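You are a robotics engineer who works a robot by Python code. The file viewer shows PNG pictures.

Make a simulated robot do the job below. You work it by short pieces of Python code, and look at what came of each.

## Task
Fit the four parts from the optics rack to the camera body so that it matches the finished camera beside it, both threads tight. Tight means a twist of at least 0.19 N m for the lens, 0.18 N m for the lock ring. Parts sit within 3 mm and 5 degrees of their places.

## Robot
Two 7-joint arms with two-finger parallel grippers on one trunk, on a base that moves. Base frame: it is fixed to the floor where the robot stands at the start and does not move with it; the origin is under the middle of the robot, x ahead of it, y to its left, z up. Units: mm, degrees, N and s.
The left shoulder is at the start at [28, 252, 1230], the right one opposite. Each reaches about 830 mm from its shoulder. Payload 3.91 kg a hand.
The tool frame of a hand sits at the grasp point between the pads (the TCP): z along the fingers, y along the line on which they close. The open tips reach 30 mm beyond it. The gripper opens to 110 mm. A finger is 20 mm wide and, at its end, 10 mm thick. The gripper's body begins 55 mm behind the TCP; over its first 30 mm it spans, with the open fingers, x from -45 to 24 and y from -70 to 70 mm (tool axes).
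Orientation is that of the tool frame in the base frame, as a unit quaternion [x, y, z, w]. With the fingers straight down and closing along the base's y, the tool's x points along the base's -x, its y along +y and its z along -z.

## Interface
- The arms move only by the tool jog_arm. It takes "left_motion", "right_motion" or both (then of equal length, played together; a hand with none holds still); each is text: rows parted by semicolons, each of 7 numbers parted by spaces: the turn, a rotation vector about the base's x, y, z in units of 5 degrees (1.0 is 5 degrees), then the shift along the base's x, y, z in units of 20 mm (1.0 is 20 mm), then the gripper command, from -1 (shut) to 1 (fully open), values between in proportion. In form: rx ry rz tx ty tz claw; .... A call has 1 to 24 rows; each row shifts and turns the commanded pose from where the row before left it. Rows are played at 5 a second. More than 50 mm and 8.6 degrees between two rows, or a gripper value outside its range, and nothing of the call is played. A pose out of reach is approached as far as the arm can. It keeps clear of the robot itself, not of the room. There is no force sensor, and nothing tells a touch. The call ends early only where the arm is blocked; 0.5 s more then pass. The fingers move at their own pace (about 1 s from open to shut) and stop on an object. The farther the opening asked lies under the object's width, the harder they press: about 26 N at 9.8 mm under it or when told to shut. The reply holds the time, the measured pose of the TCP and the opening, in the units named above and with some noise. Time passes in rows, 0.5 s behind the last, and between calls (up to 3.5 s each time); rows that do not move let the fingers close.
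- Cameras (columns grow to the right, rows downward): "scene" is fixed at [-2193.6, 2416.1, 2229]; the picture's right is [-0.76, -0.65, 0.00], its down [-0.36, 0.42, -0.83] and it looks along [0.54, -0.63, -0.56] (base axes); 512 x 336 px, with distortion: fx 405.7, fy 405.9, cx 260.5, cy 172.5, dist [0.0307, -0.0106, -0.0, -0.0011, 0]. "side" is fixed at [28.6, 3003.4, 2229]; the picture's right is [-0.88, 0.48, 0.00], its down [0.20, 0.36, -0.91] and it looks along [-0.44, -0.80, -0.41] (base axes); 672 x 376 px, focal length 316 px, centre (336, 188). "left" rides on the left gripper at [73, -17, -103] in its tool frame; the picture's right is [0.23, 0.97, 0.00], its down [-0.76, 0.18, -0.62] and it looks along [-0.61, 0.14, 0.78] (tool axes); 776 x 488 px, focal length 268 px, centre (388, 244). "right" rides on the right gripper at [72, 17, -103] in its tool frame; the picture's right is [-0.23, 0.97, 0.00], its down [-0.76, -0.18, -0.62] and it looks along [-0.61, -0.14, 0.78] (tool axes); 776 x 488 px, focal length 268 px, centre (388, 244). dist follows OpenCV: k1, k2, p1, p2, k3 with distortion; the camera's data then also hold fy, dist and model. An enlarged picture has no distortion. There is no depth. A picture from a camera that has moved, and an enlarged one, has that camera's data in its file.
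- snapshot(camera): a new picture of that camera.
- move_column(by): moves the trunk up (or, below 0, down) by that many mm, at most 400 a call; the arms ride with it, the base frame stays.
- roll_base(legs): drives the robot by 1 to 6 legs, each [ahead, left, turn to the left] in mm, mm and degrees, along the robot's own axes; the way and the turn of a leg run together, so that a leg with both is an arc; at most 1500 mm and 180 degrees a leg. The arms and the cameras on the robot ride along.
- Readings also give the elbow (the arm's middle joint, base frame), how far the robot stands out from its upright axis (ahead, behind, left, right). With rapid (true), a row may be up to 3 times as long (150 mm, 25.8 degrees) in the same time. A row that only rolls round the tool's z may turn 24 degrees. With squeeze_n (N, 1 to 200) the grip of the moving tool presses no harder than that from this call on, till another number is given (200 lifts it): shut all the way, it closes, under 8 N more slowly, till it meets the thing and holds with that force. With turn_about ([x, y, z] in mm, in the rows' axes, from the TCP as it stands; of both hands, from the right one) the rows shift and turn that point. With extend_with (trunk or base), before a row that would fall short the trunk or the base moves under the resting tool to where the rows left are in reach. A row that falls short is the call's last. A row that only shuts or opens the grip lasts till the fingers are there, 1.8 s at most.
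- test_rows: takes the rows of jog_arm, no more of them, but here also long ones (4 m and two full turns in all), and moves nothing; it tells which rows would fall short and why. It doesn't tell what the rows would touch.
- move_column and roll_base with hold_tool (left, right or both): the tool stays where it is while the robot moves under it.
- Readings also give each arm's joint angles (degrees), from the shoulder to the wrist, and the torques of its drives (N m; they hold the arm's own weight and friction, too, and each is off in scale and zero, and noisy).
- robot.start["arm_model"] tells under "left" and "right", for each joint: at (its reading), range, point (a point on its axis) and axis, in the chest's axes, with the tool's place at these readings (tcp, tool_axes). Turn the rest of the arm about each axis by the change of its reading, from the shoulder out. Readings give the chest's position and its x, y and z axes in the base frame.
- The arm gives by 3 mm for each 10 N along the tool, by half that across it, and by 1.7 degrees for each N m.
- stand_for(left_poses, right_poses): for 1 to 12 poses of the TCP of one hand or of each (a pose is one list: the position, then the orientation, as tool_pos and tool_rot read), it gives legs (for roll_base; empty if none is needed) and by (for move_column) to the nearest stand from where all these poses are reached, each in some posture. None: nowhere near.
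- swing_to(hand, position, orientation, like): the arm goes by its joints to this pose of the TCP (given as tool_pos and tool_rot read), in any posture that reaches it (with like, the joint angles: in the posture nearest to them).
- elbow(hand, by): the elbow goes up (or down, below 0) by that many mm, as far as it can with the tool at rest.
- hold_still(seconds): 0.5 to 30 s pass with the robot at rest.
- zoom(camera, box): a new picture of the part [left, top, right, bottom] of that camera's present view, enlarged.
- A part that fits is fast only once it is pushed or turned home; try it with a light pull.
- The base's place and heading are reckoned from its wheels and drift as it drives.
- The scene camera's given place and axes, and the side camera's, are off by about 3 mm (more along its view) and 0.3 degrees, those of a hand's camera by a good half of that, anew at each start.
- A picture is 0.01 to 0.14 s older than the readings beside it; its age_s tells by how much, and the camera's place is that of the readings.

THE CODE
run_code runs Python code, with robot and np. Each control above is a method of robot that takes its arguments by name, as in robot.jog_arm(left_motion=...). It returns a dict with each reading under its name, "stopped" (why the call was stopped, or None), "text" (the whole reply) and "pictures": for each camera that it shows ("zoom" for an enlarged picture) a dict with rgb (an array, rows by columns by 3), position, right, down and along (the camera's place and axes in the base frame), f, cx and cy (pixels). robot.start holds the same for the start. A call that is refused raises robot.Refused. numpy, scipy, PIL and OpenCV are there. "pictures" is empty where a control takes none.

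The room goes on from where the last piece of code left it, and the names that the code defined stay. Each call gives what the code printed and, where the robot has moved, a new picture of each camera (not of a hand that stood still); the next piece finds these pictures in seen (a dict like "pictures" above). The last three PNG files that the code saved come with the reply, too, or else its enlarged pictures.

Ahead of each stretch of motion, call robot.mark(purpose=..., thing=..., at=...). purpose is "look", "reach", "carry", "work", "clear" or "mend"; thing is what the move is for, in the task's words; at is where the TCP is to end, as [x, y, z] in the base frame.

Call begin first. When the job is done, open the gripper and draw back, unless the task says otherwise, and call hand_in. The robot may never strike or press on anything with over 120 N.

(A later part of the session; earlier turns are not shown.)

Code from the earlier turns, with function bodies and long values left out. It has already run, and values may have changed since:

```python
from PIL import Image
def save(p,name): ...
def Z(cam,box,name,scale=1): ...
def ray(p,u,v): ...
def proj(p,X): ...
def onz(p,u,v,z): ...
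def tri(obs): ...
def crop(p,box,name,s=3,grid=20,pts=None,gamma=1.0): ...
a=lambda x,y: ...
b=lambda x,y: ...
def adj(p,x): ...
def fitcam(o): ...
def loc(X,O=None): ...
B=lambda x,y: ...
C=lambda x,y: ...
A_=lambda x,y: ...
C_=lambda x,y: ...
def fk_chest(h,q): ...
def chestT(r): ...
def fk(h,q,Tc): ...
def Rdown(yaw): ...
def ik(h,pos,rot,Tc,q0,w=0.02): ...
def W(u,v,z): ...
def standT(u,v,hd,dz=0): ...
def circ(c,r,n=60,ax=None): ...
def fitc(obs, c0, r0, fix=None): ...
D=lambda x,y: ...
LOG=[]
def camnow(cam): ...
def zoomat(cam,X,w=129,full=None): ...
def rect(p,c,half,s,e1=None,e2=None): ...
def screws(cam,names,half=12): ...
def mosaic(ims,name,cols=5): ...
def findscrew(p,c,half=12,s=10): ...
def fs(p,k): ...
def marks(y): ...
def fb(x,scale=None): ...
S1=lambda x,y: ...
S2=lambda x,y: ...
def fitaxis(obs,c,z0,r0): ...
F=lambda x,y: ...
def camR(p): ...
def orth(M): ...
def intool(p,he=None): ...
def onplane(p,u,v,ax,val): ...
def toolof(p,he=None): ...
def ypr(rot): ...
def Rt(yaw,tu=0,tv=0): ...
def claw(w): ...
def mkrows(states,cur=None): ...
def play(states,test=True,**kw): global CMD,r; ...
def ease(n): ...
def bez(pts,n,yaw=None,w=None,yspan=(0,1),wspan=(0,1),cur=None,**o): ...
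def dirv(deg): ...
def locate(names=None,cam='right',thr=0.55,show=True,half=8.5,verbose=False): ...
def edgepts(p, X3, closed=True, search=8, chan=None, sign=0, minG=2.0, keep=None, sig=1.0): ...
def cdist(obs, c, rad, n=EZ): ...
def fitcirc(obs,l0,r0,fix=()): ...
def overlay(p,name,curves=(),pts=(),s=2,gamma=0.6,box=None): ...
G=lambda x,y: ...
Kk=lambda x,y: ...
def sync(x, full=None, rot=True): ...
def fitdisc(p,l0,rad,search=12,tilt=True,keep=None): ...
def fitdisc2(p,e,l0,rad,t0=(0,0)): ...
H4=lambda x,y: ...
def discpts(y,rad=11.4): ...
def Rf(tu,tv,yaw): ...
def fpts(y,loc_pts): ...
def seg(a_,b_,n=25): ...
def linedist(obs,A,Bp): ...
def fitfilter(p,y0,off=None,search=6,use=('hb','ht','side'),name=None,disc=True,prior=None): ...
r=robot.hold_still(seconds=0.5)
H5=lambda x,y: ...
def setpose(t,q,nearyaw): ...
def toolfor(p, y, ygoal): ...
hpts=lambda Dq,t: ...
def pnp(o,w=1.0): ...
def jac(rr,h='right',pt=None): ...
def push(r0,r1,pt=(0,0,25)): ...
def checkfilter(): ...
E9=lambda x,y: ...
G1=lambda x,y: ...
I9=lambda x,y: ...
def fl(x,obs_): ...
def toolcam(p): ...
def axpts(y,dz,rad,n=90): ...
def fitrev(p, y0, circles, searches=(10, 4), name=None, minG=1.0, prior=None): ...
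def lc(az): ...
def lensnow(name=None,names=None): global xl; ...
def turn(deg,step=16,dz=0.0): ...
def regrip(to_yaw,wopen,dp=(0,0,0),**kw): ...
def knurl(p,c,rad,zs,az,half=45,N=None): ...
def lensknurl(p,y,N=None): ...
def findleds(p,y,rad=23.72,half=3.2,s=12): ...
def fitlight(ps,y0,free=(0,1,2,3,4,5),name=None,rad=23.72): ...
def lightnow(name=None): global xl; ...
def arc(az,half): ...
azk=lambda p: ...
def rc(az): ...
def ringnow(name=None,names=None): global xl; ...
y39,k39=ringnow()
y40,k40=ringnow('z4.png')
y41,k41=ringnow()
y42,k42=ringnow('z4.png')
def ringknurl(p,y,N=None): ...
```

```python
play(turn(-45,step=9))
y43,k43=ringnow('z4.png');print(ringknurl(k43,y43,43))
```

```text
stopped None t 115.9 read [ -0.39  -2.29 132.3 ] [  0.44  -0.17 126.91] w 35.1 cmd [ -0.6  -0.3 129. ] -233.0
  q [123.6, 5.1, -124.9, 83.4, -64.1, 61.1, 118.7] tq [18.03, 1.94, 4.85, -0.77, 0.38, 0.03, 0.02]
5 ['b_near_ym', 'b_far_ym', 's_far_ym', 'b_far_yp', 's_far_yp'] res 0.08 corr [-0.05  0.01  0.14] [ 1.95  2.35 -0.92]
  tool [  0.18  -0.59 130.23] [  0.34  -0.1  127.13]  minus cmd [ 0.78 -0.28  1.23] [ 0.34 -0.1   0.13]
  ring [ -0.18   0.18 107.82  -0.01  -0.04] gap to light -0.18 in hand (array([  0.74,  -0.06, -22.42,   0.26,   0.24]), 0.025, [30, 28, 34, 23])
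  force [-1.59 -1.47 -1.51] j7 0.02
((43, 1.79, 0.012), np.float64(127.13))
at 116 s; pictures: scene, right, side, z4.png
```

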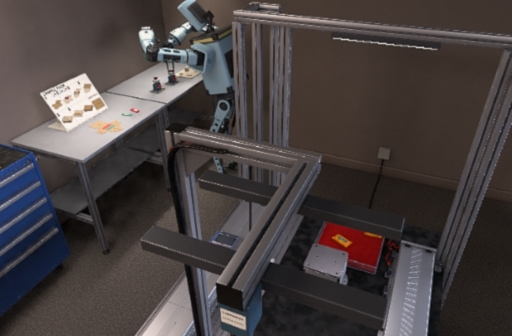

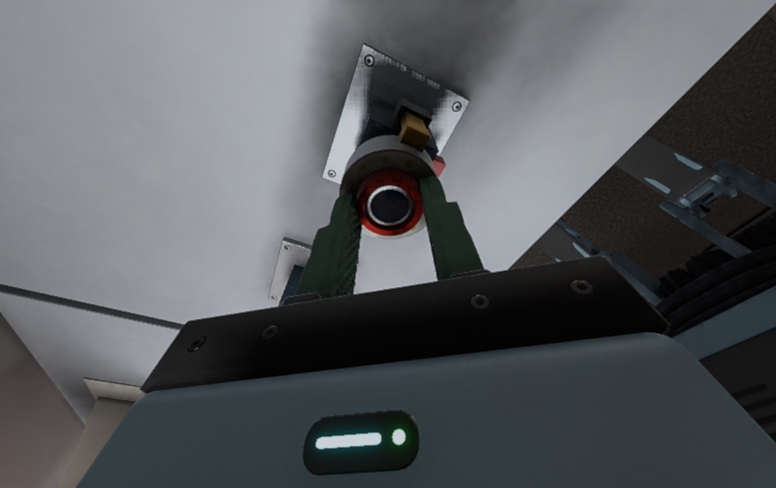

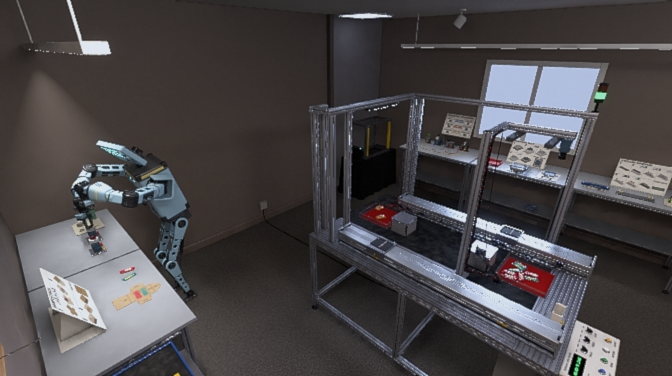

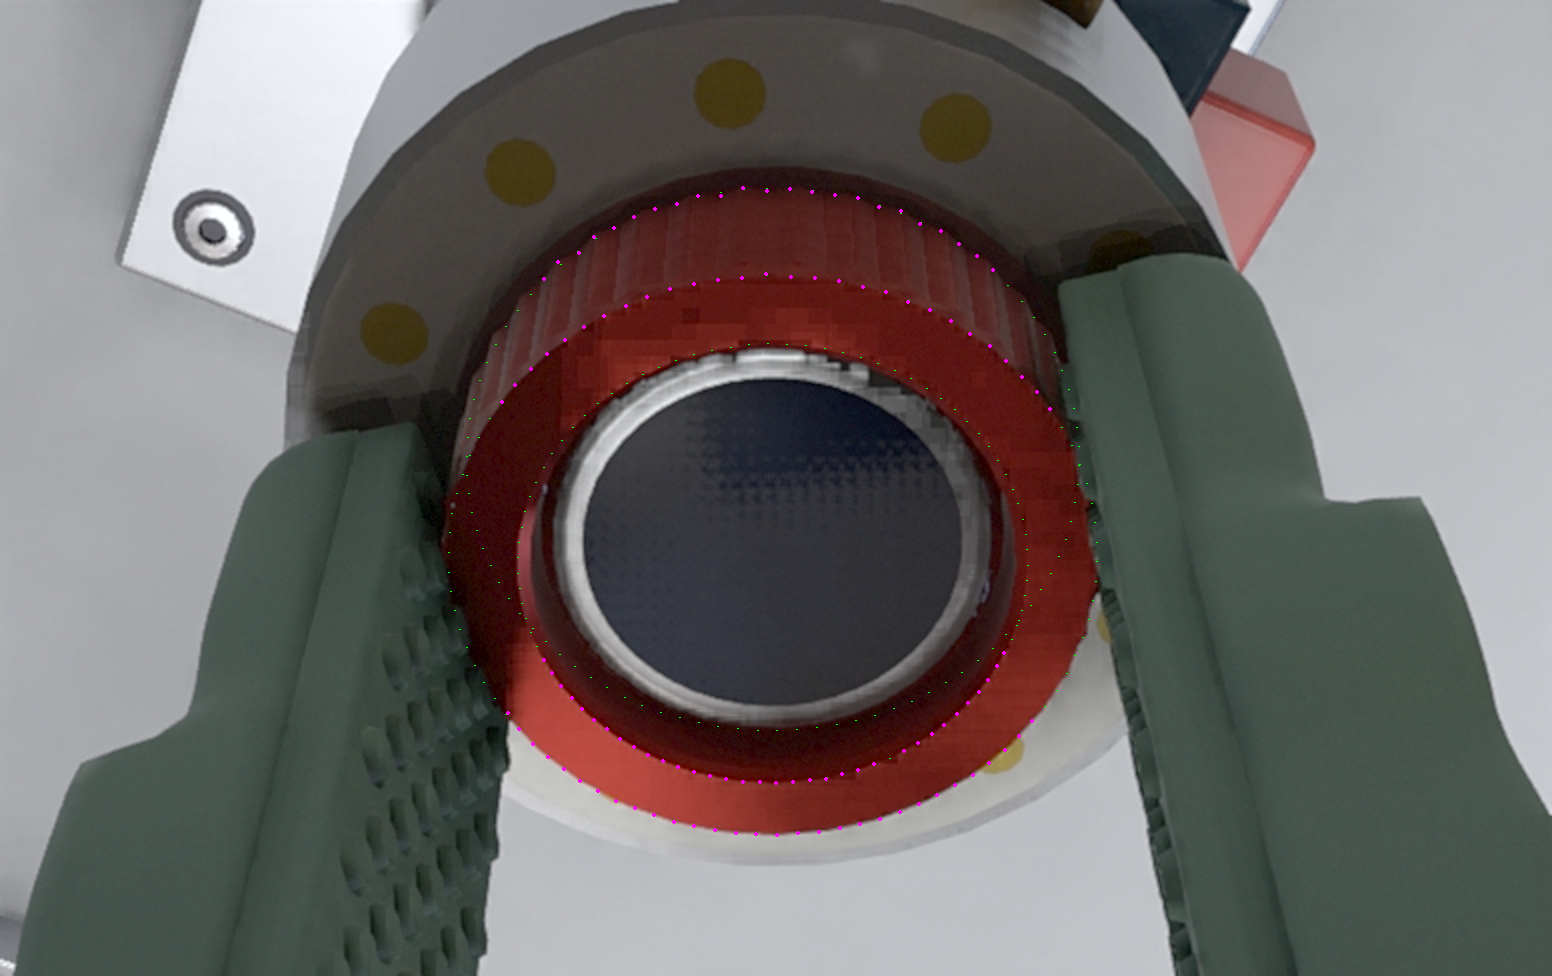

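```python
play(turn(-48,step=8))
y44,k44=ringnow('z4.png');print(ringknurl(k44,y44,43))
```

```text
stopped None t 117.4 read [ -0.68  -2.2  132.1 ] [ 0.08 -0.35 78.96] w 35.1 cmd [ -0.6  -0.3 129. ] -281.0
  q [127.8, 1.5, -131.8, 83.3, -56.4, 56.2, 163.4] tq [18.93, 2.05, 4.56, -2.57, 0.08, -0.34, 0.02]
4 ['b_near_ym', 'b_near_yp', 'b_far_ym', 's_far_ym'] res 0.08 corr [-0.06  0.01  0.27] [ 1.38  0.21 -1.8 ]
  tool [ -0.26  -0.57 130.11] [ 0.15 -0.23 79.29]  minus cmd [ 0.34 -0.27  1.11] [ 0.15 -0.23  0.29]
  ring [  0.01   0.18 107.74  -0.03  -0.07] gap to light -0.26 in hand (array([  0.71,  -0.05, -22.37,   0.13,   0.21]), 0.019, [30, 26, 35, 23])
  force [ 1.33 -0.94 -0.78] j7 0.02
((43, 3.58, 0.0084), np.float64(79.29))
at 117 s; pictures: scene, right, side, z4.png
```

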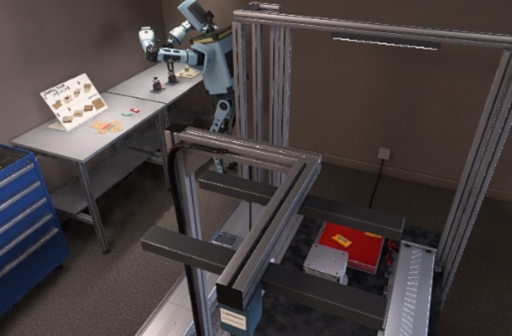

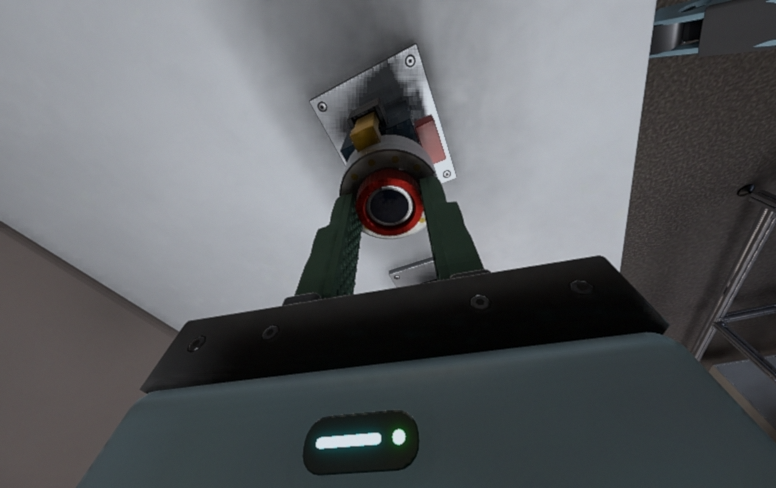

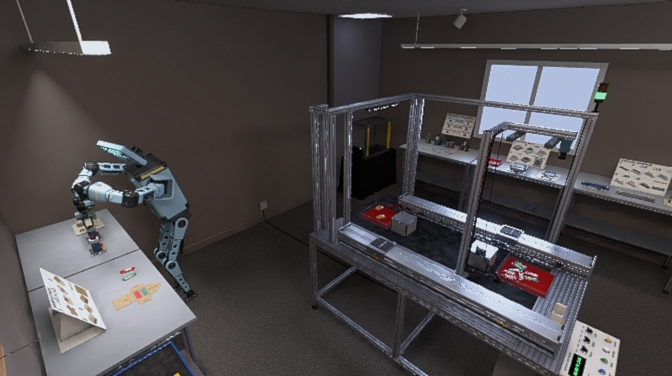

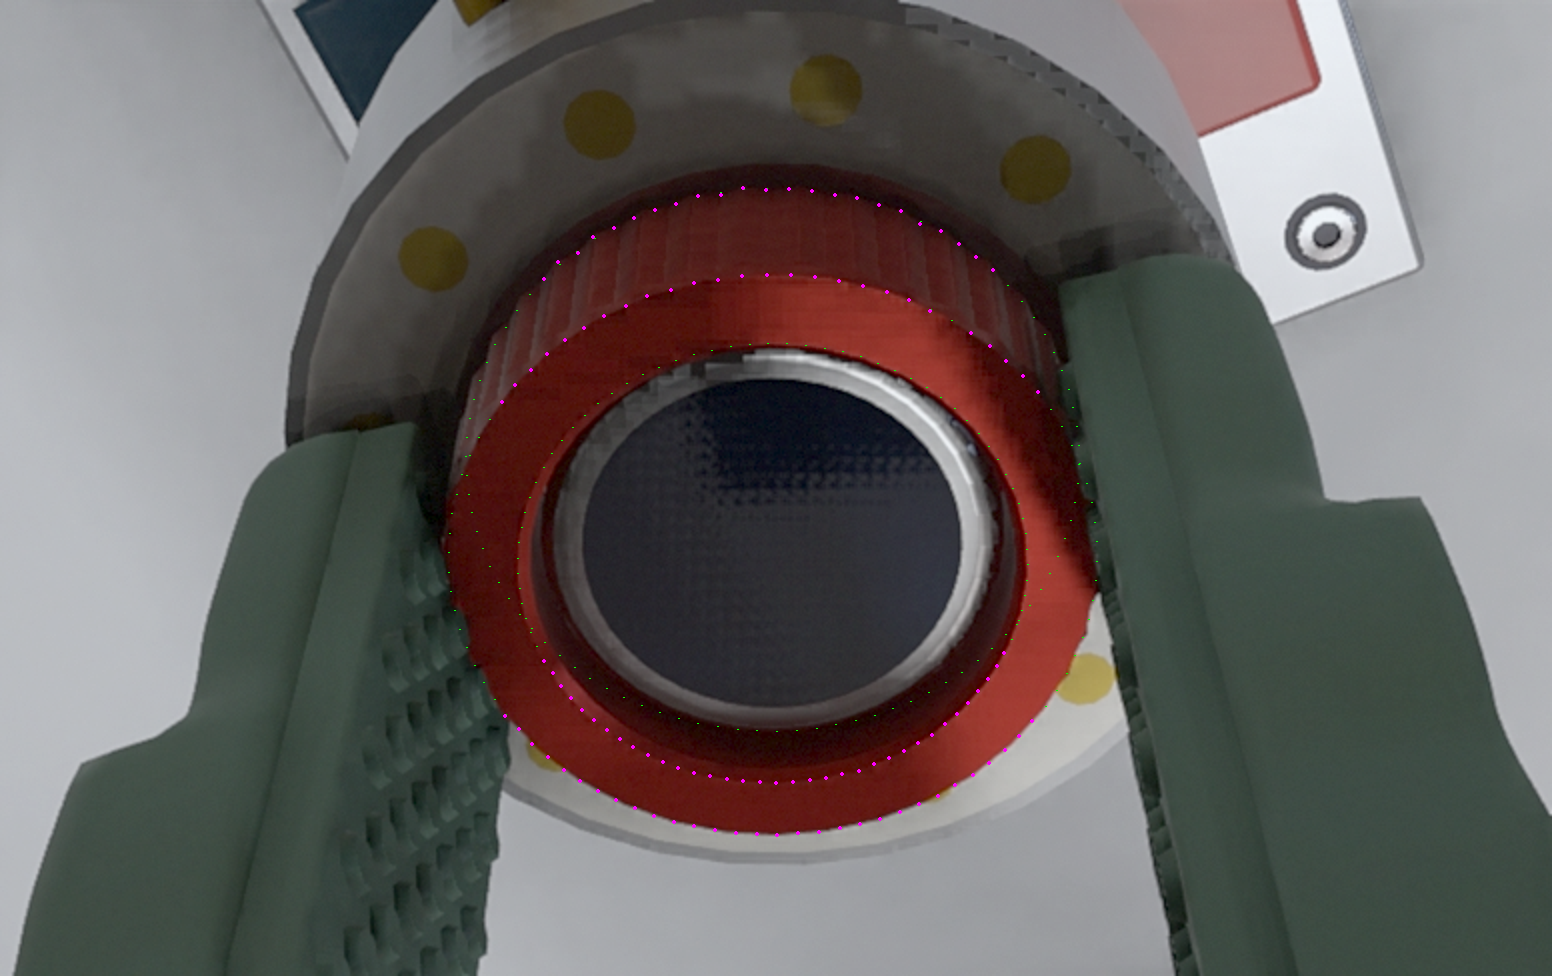

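```python
regrip(-70,50,dp=(0.2,0.2,-0.6))
rfree=r
y45,k45=ringnow(names=['b_near_yp','b_far_yp','r_far_yp','b_near_ym']);print(ringknurl(k45,y45,43))
play(turn(-72,step=12))
y46,k46=ringnow('z4.png');print(ringknurl(k46,y46,43))
```

```text
stopped None t 121.0 read [ -1.19  -1.83 130.  ] [ -0.24  -0.09 -69.77] w 35.1 cmd [ -0.4  -0.1 128.4] -70.0
  q [114.0, 9.7, -110.6, 83.1, -78.3, 72.8, -40.4] tq [19.92, 0.7, 6.97, -0.94, 0.31, 0.05, -0.03]
3 ['b_near_yp', 'b_far_yp', 'r_far_yp'] res 0.04 corr [ 0.07 -0.09 -0.08] [-0.01  1.96 -0.24]
  tool [ -0.06   0.22 129.46] [ -0.28  -0.21 -69.77]  minus cmd [0.34 0.32 1.06] [-0.28 -0.21  0.23]
  ring [  0.09  -0.05 108.15   0.22   0.05] gap to light 0.15 in hand (array([  0.17,   0.01, -21.31,  -0.07,   0.56]), 0.025, [30, 28, 33, 23])
  force [0. 0. 0.] j7 -0.03
((43, 0.8, 0.0096), np.float64(-69.77))
stopped None t 122.6 read [ -1.    -1.89 129.8 ] [  -0.04    0.23 -141.66] w 35.1 cmd [ -0.4  -0.1 128.4] -142.0
  q [117.6, 8.1, -115.8, 82.8, -73.0, 68.9, 30.0] tq [20.38, 1.07, 6.55, -1.81, 0.21, -0.29, 0.09]
6 ['s_near_ym', 'b_near_yp', 'b_far_ym', 'r_far_ym', 'b_far_yp', 'r_far_yp'] res 0.11 corr [-0.03 -0.12  0.13] [-0.11  1.97 -1.16]
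  tool [  0.12   0.18 129.22] [  -0.29    0.18 -141.36]  minus cmd [0.52 0.29 0.82] [-0.29  0.18  0.64]
  ring [ -0.05  -0.03 107.93   0.08  -0.28] gap to light -0.07 in hand (array([  0.15,   0.01, -21.29,  -0.01,   0.59]), 0.024, [30, 28, 22, 23])
  force [ 1.5   0.88 -0.88] j7 0.09
((43, 5.41, 0.0067), np.float64(-141.36))
at 123 s; pictures: scene, right, side, z4.png
```

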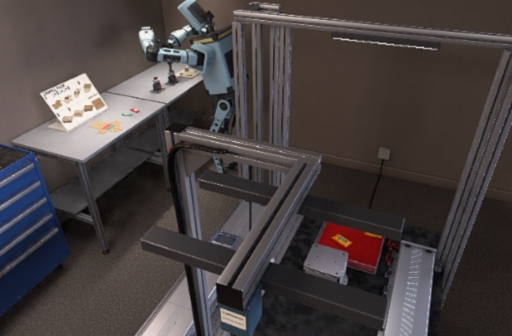

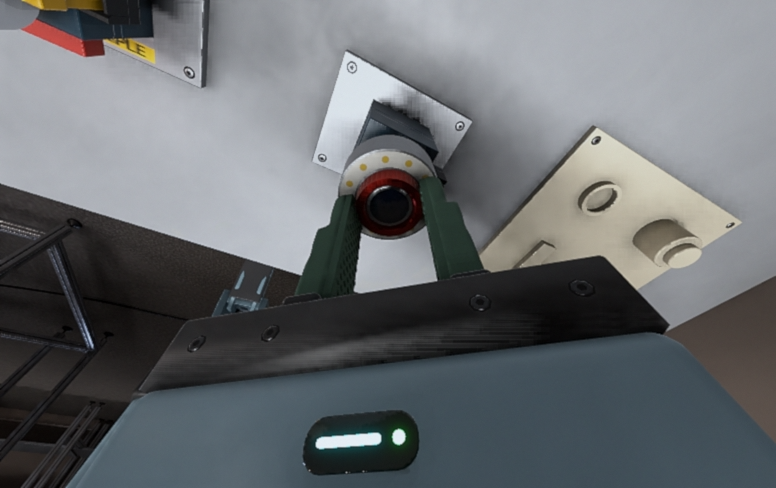

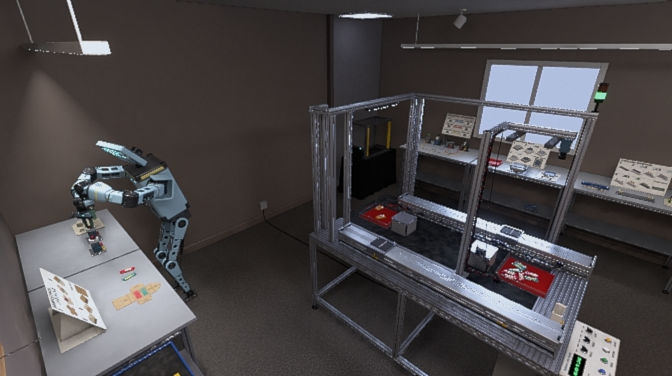

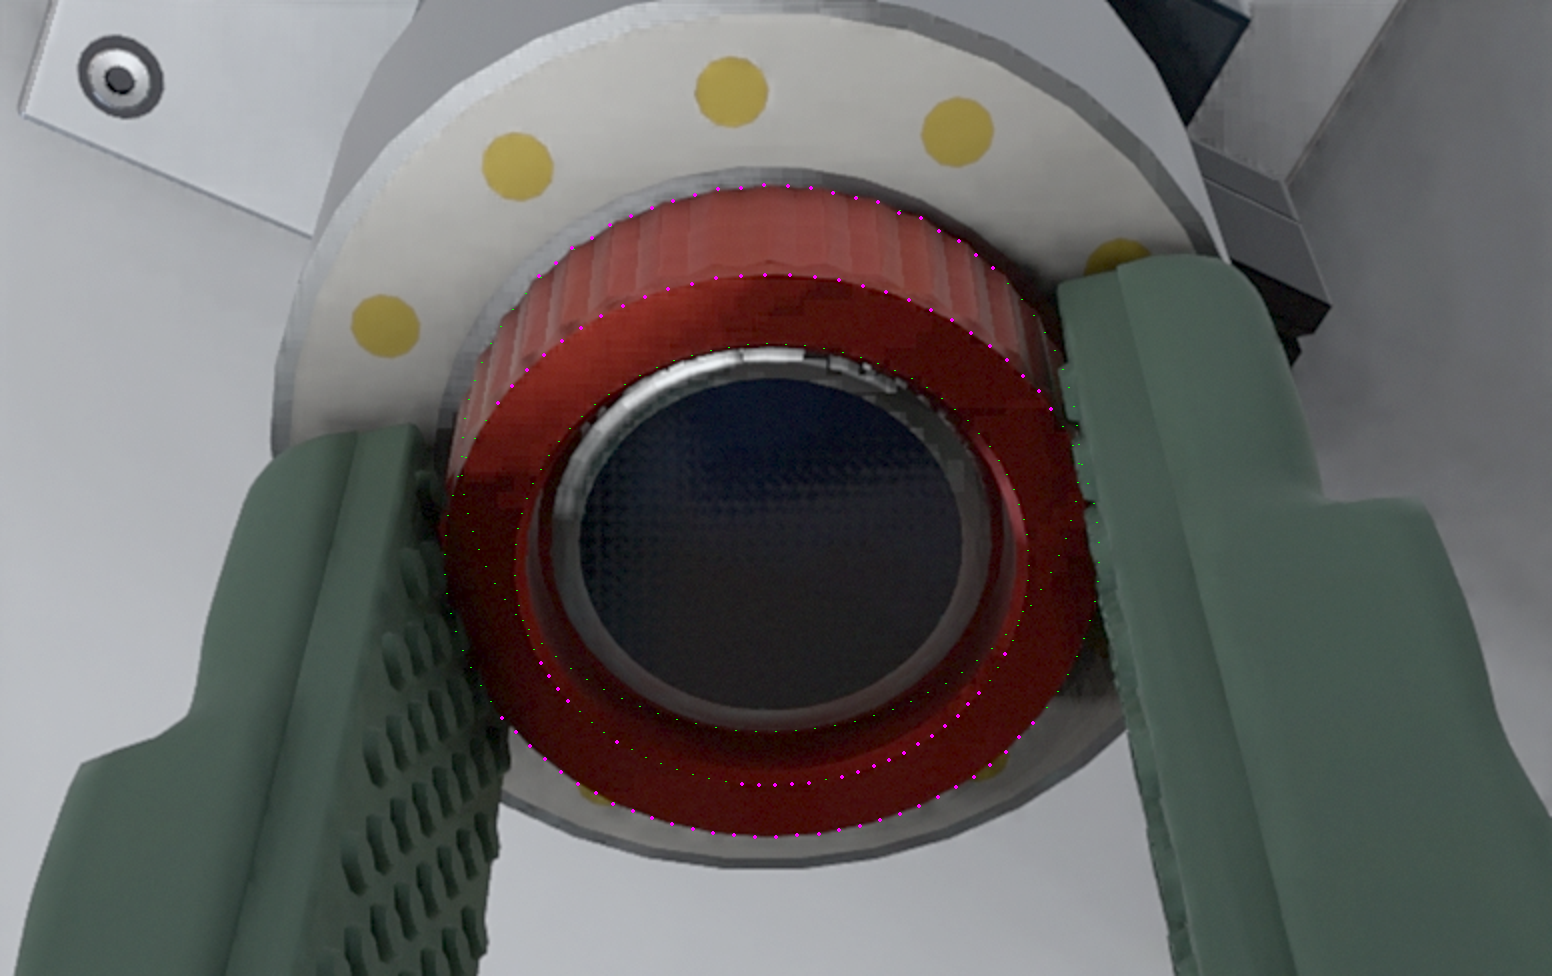

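```python
play(turn(-20,step=4))
y47,k47=ringnow('z4.png');print(ringknurl(k47,y47,43))
```

```text
stopped None t 123.9 read [ -1.    -1.89 129.8 ] [  -0.12    0.23 -161.67] w 35.1 cmd [ -0.4  -0.1 128.4] -162.0
  q [118.4, 7.7, -117.0, 82.8, -71.7, 67.9, 49.5] tq [20.69, 1.3, 6.41, -1.77, 0.19, -0.27, 0.16]
9 ['s_near_ym', 'r_near_ym', 'b_near_yp', 'r_near_yp', 'b_far_ym', 's_far_ym', 'b_far_yp', 's_far_yp', 'r_far_yp'] res 0.19 corr [-0.14 -0.02  0.13] [ 0.49  3.7  -0.5 ]
  tool [  0.21   0.16 129.19] [  -0.22    0.27 -161.43]  minus cmd [0.61 0.26 0.79] [-0.22  0.27  0.57]
  ring [ -0.09   0.02 107.79   0.    -0.2 ] gap to light -0.21 in hand (array([  0.2 ,  -0.01, -21.4 ,  -0.06,   0.52]), 0.022, [30, 28, 24, 21])
  force [ 1.58  0.67 -0.72] j7 0.16
((43, 1.93, 0.0041), np.float64(-161.43))
at 124 s; pictures: scene, right, side, z4.png
```

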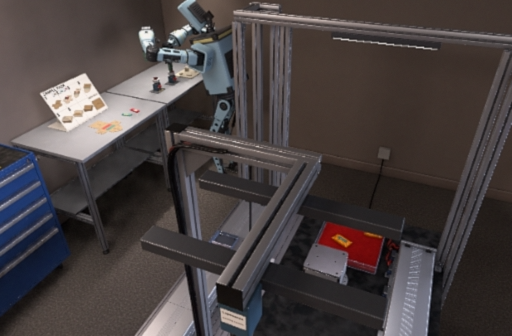

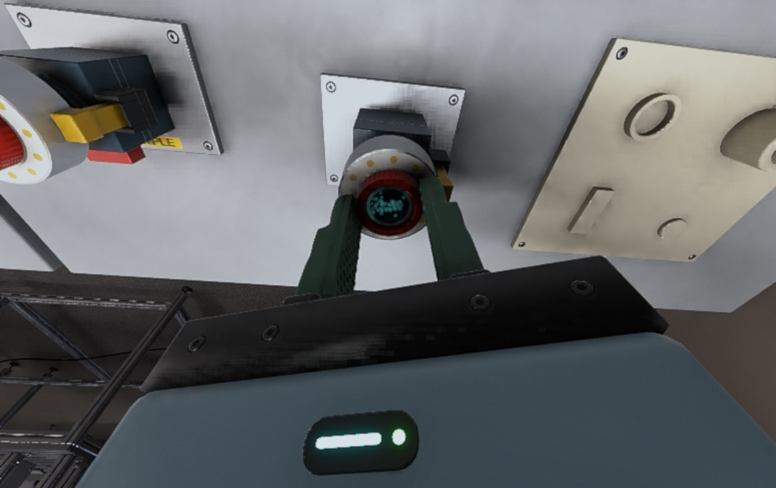

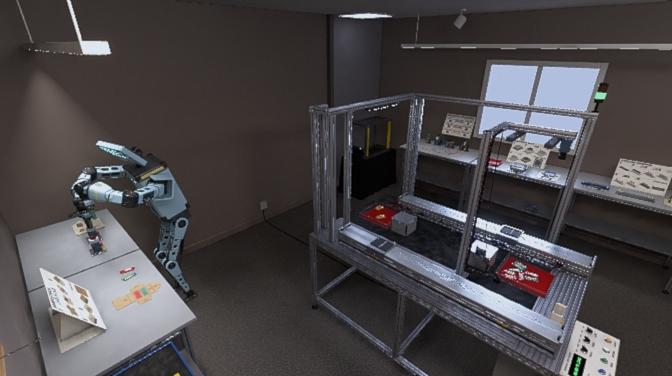

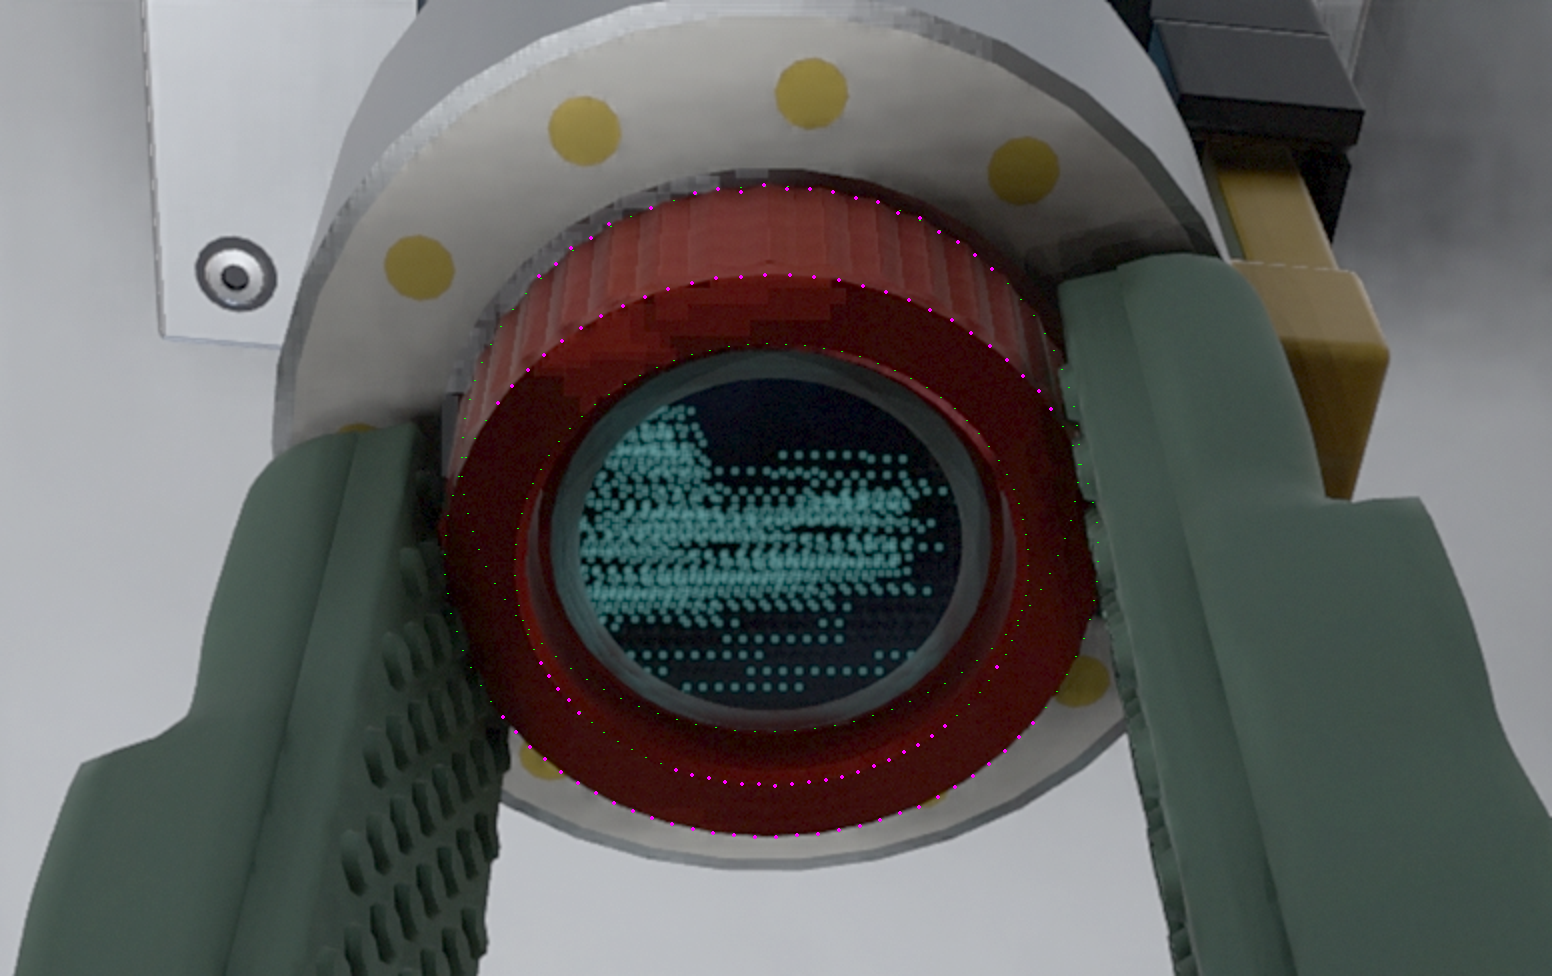

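```python
play(turn(-25,step=4.2))
y48,k48=ringnow('z4.png');print(ringknurl(k48,y48,43))
```

```text
stopped None t 125.4 read [ -1.03  -1.98 129.8 ] [  0.07   0.34 173.47] w 35.1 cmd [ -0.4  -0.1 128.4] -187.0
  q [120.2, 6.7, -119.9, 82.7, -68.9, 65.5, 73.5] tq [20.33, 1.53, 5.96, -1.97, 0.28, -0.19, 0.24]
   drop b_near_ym 0.65
7 ['b_near_ym', 's_near_ym', 'r_near_yp', 'b_far_ym', 's_far_ym', 'b_far_yp', 's_far_yp'] res 0.12 corr [-0.02 -0.06  0.29] [-0.74  2.29 -1.4 ]
  tool [  0.2    0.06 129.17] [ -0.1    0.33 173.69]  minus cmd [0.6  0.17 0.77] [-0.1   0.33  0.69]
  ring [ -0.15   0.06 107.72  -0.03  -0.17] gap to light -0.28 in hand (array([  0.23,  -0.01, -21.45,  -0.12,   0.49]), 0.026, [30, 28, 33, 22])
  force [ 1.34  0.29 -1.27] j7 0.24
((43, 1.57, 0.0109), np.float64(173.69))
at 125 s; pictures: scene, right, side, z4.png
```

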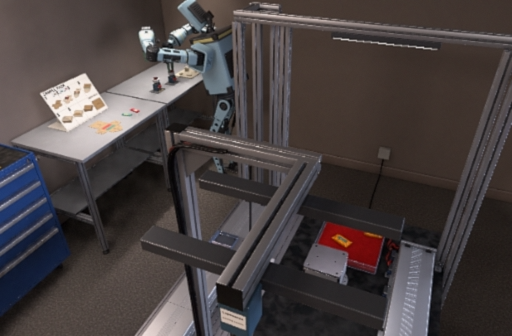

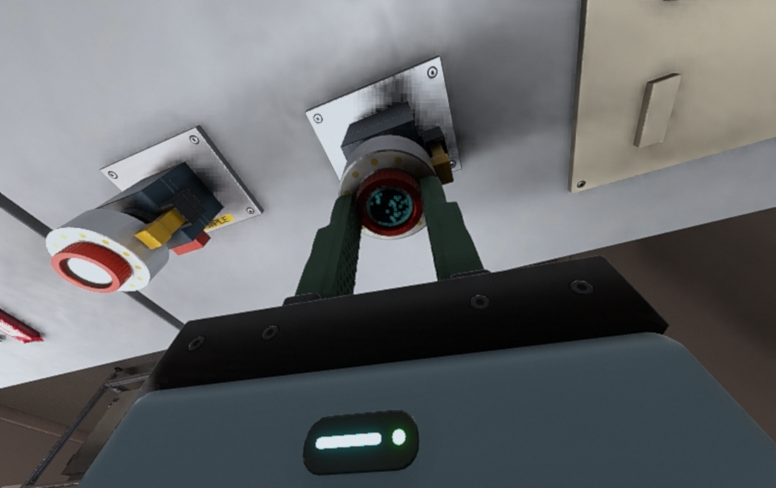

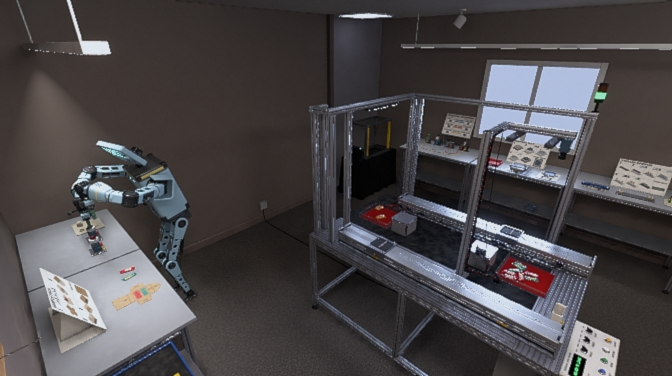

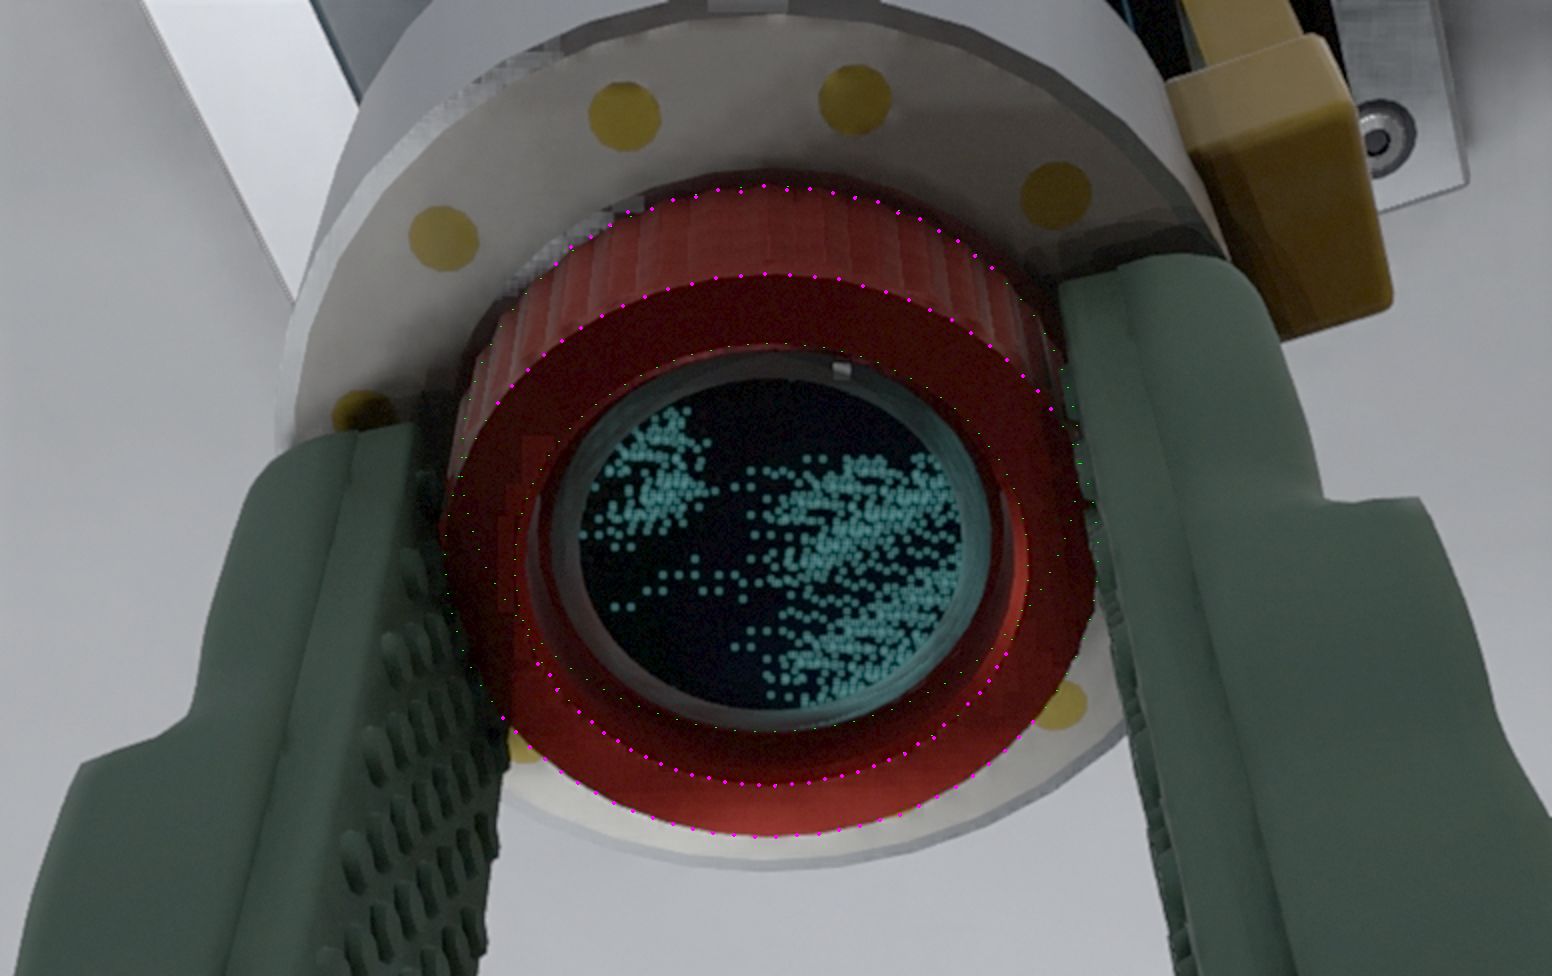

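```python
play(turn(-18,step=3.6))
y49,k49=ringnow('z4.png');print(ringknurl(k49,y49,43))
```

```text
stopped None t 126.6 read [ -1.22  -1.92 129.8 ] [  0.23   0.28 155.69] w 35.2 cmd [ -0.4  -0.1 128.4] -205.0
  q [121.2, 6.2, -121.5, 82.8, -67.3, 64.2, 90.9] tq [20.54, 1.62, 5.97, -2.14, 0.27, -0.3, 0.21]
7 ['b_near_ym', 's_near_ym', 'r_near_yp', 'b_far_ym', 's_far_ym', 'b_far_yp', 's_far_yp'] res 0.34 corr [-0.08  0.07  0.17] [ 2.15  1.79 -1.66]
  tool [  0.1    0.09 129.14] [  0.02   0.36 155.81]  minus cmd [0.49 0.2  0.74] [0.02 0.36 0.81]
  ring [ -0.16   0.2  107.49   0.01   0.03] gap to light -0.51 in hand (array([  0.15,  -0.04, -21.65,  -0.12,   0.3 ]), 0.021, [30, 28, 33, 23])
  force [ 1.71  0.62 -1.21] j7 0.21
((43, 5.24, 0.0111), np.float64(155.81))
at 127 s; pictures: scene, right, side, z4.png
```

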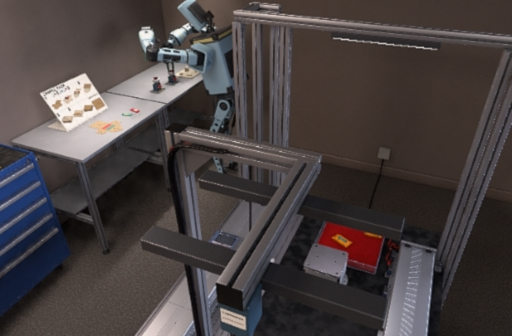

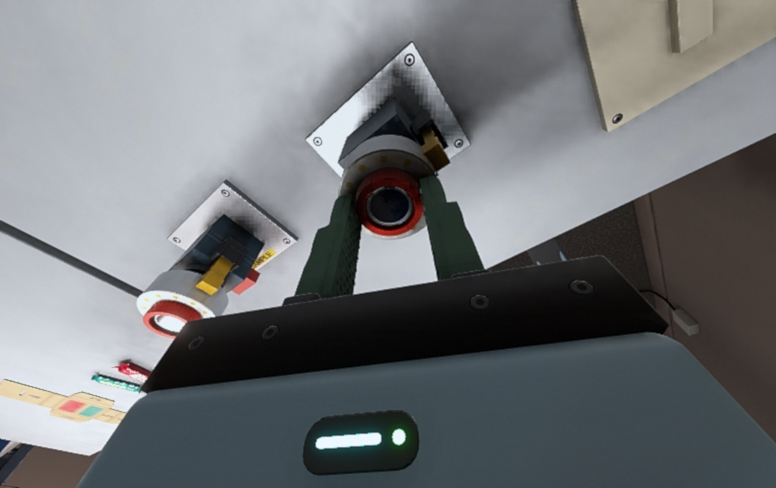

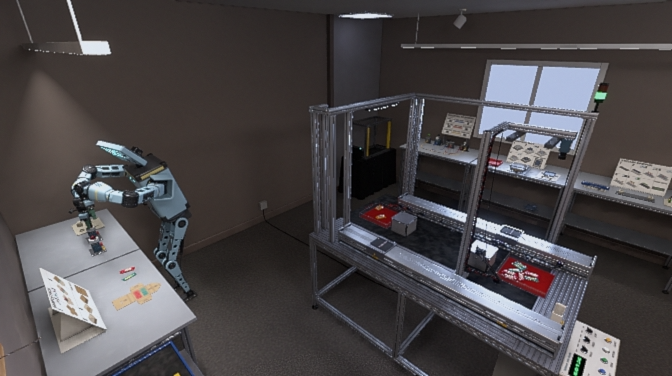

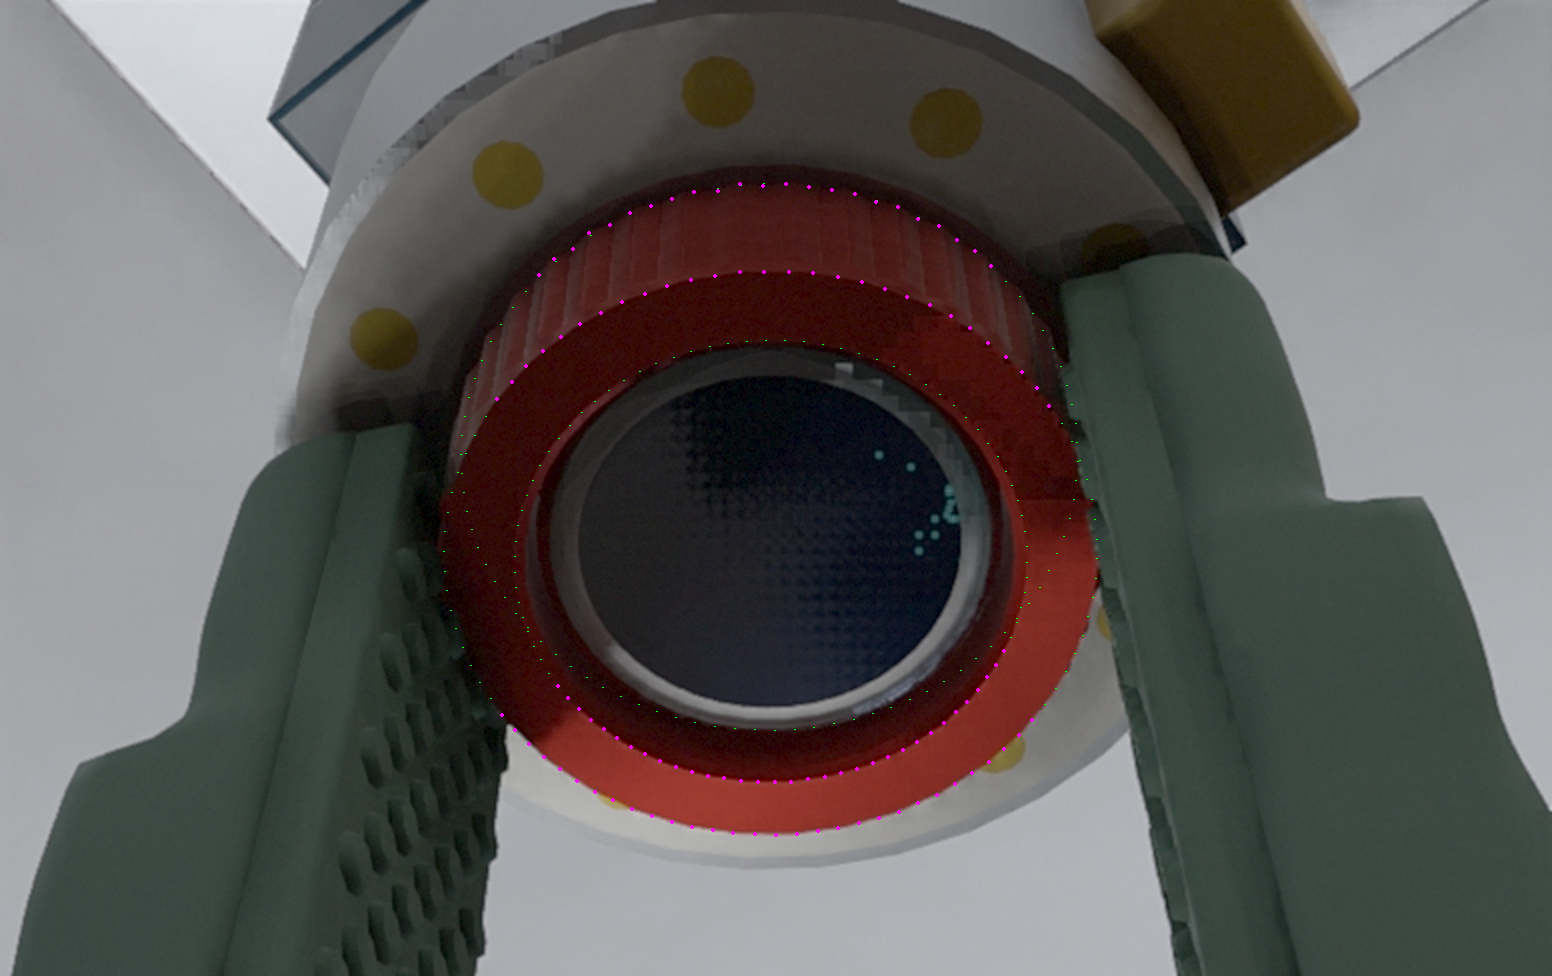

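```python
vals=[r['right_joint torques'][6]]
for i in range(3):
    rr=robot.hold_still(seconds=0.5);vals.append(rr['right_joint torques'][6])
print(vals,np.mean(vals))
print('all j7 readings so far',[q['right_joint torques'][6] for q in LOG])
Image.fromarray(np.vstack([(np.asarray(q['rgb'])[75:230,200:570]/255.)**0.5*255 for q in(k46,k47,k48,k49)]).astype(np.uint8)).resize((925,1550),Image.BICUBIC).save('z4.png')
```

```text
[0.21, 0.17, 0.15, 0.12] 0.1625
all j7 readings so far [-0.03, 0.04, 0.0, 0.02, 0.02, 0.02, -0.09, -0.09, -0.03, 0.0, -0.14, 0.03, 0.02, -0.01, -0.05, -0.02, -0.05, 0.04, 0.03, -0.01, 0.03, 0.01, 0.04, -0.03, 0.04, 0.02, 0.07, 0.08, 0.21, 0.26, 0.34, 0.02, -0.02, -0.02, -0.04, -0.03, 0.01, -0.02, 0.03, -0.03, 0.02, -0.05, 0.0, 0.04, 0.01, -0.02, -0.04, 0.02, 0.02, 0.02, -0.03, 0.09, 0.16, 0.24, 0.21]
at 128 s; pictures: scene, side, z4.png
```

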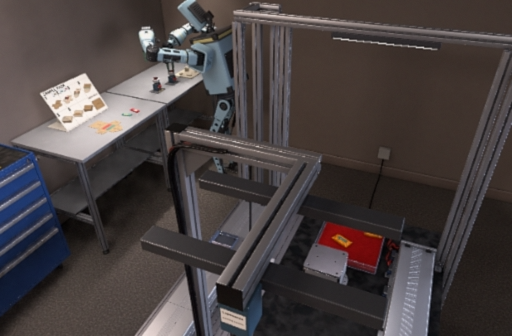

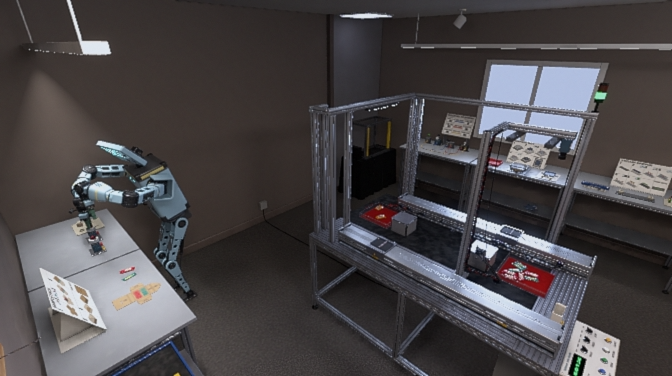

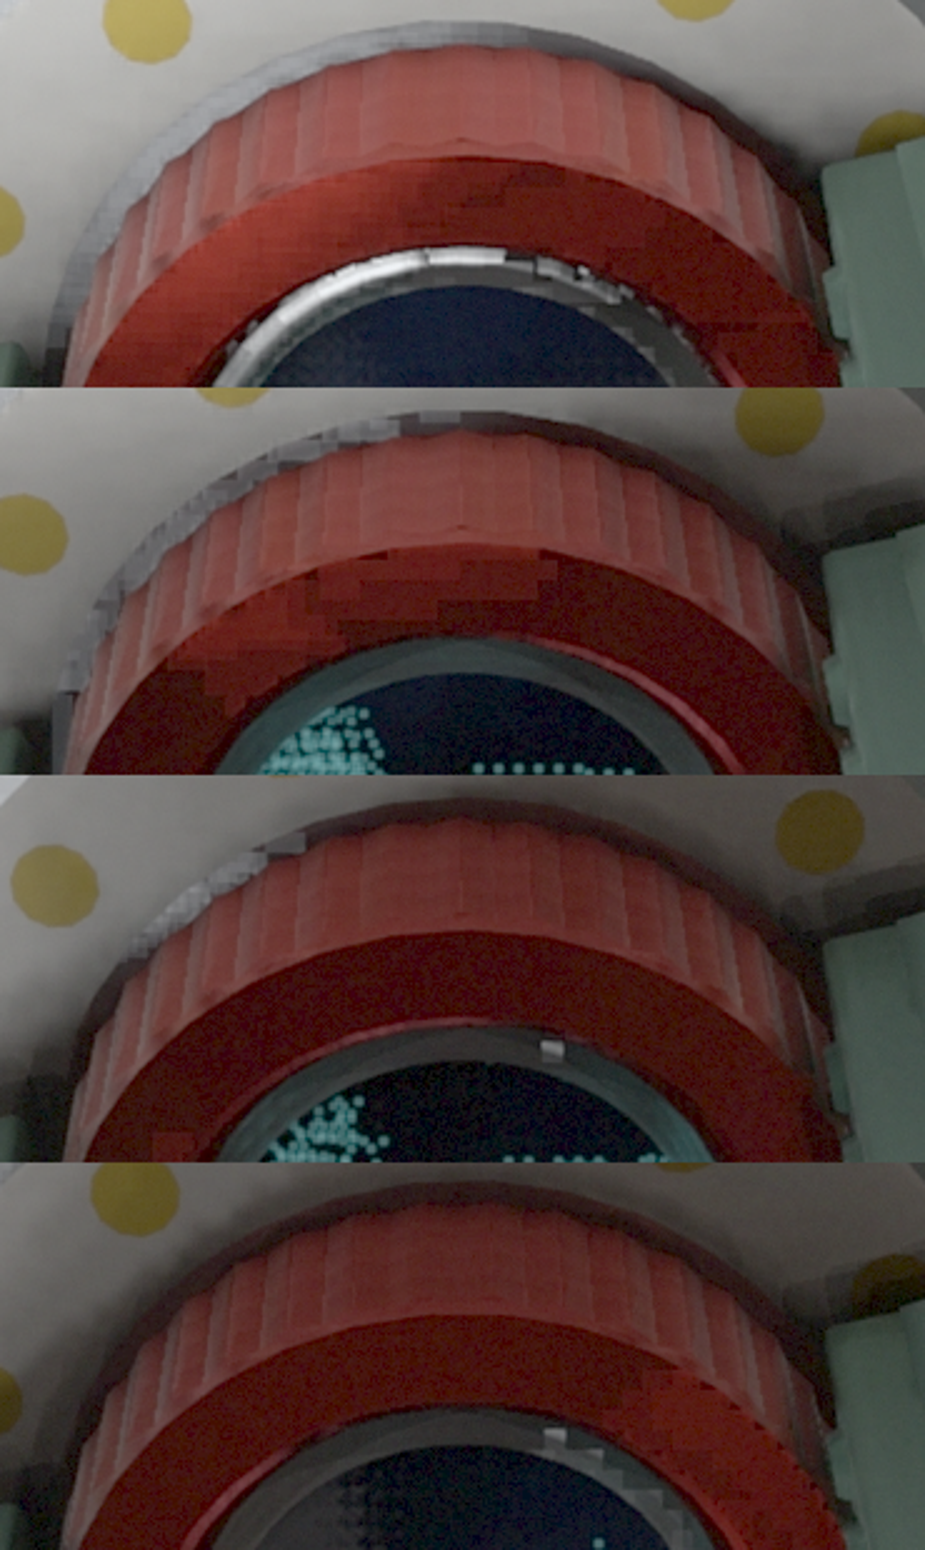

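```python
play(turn(-13,step=4.4))
y50,k50=ringnow();print(ringknurl(k50,y50,43))
Image.fromarray(np.vstack([(np.asarray(q['rgb'])[75:230,200:570]/255.)**0.5*255 for q in(k48,k49,k50)]).astype(np.uint8)).resize((925,1162),Image.BICUBIC).save('z4.png')
```

```text
stopped None t 129.0 read [ -1.13  -1.95 129.7 ] [  0.31   0.1  142.76] w 34.4 cmd [ -0.4  -0.1 128.4] -218.0
  q [122.0, 5.8, -122.7, 82.9, -66.1, 63.2, 103.3] tq [20.35, 1.84, 6.02, -2.53, 0.22, -0.18, 0.21]
   drop b_near_ym 0.48
6 ['b_near_ym', 'r_near_yp', 'b_far_ym', 's_far_ym', 'b_far_yp', 's_far_yp'] res 0.27 corr [-0.14 -0.12 -0.05] [ 2.56  1.67 -0.58]
  tool [  0.06  -0.02 129.1 ] [  0.14   0.28 142.89]  minus cmd [0.46 0.09 0.7 ] [0.14 0.28 0.89]
  ring [ -0.16   0.17 107.58  -0.05  -0.06] gap to light -0.42 in hand (array([  0.17,  -0.04, -21.51,  -0.06,   0.39]), 0.021, [30, 27, 34, 22])
  force [ 1.84  0.06 -0.71] j7 0.21
((43, 3.72, 0.0113), np.float64(142.89))
at 129 s; pictures: scene, right, side, z4.png
```

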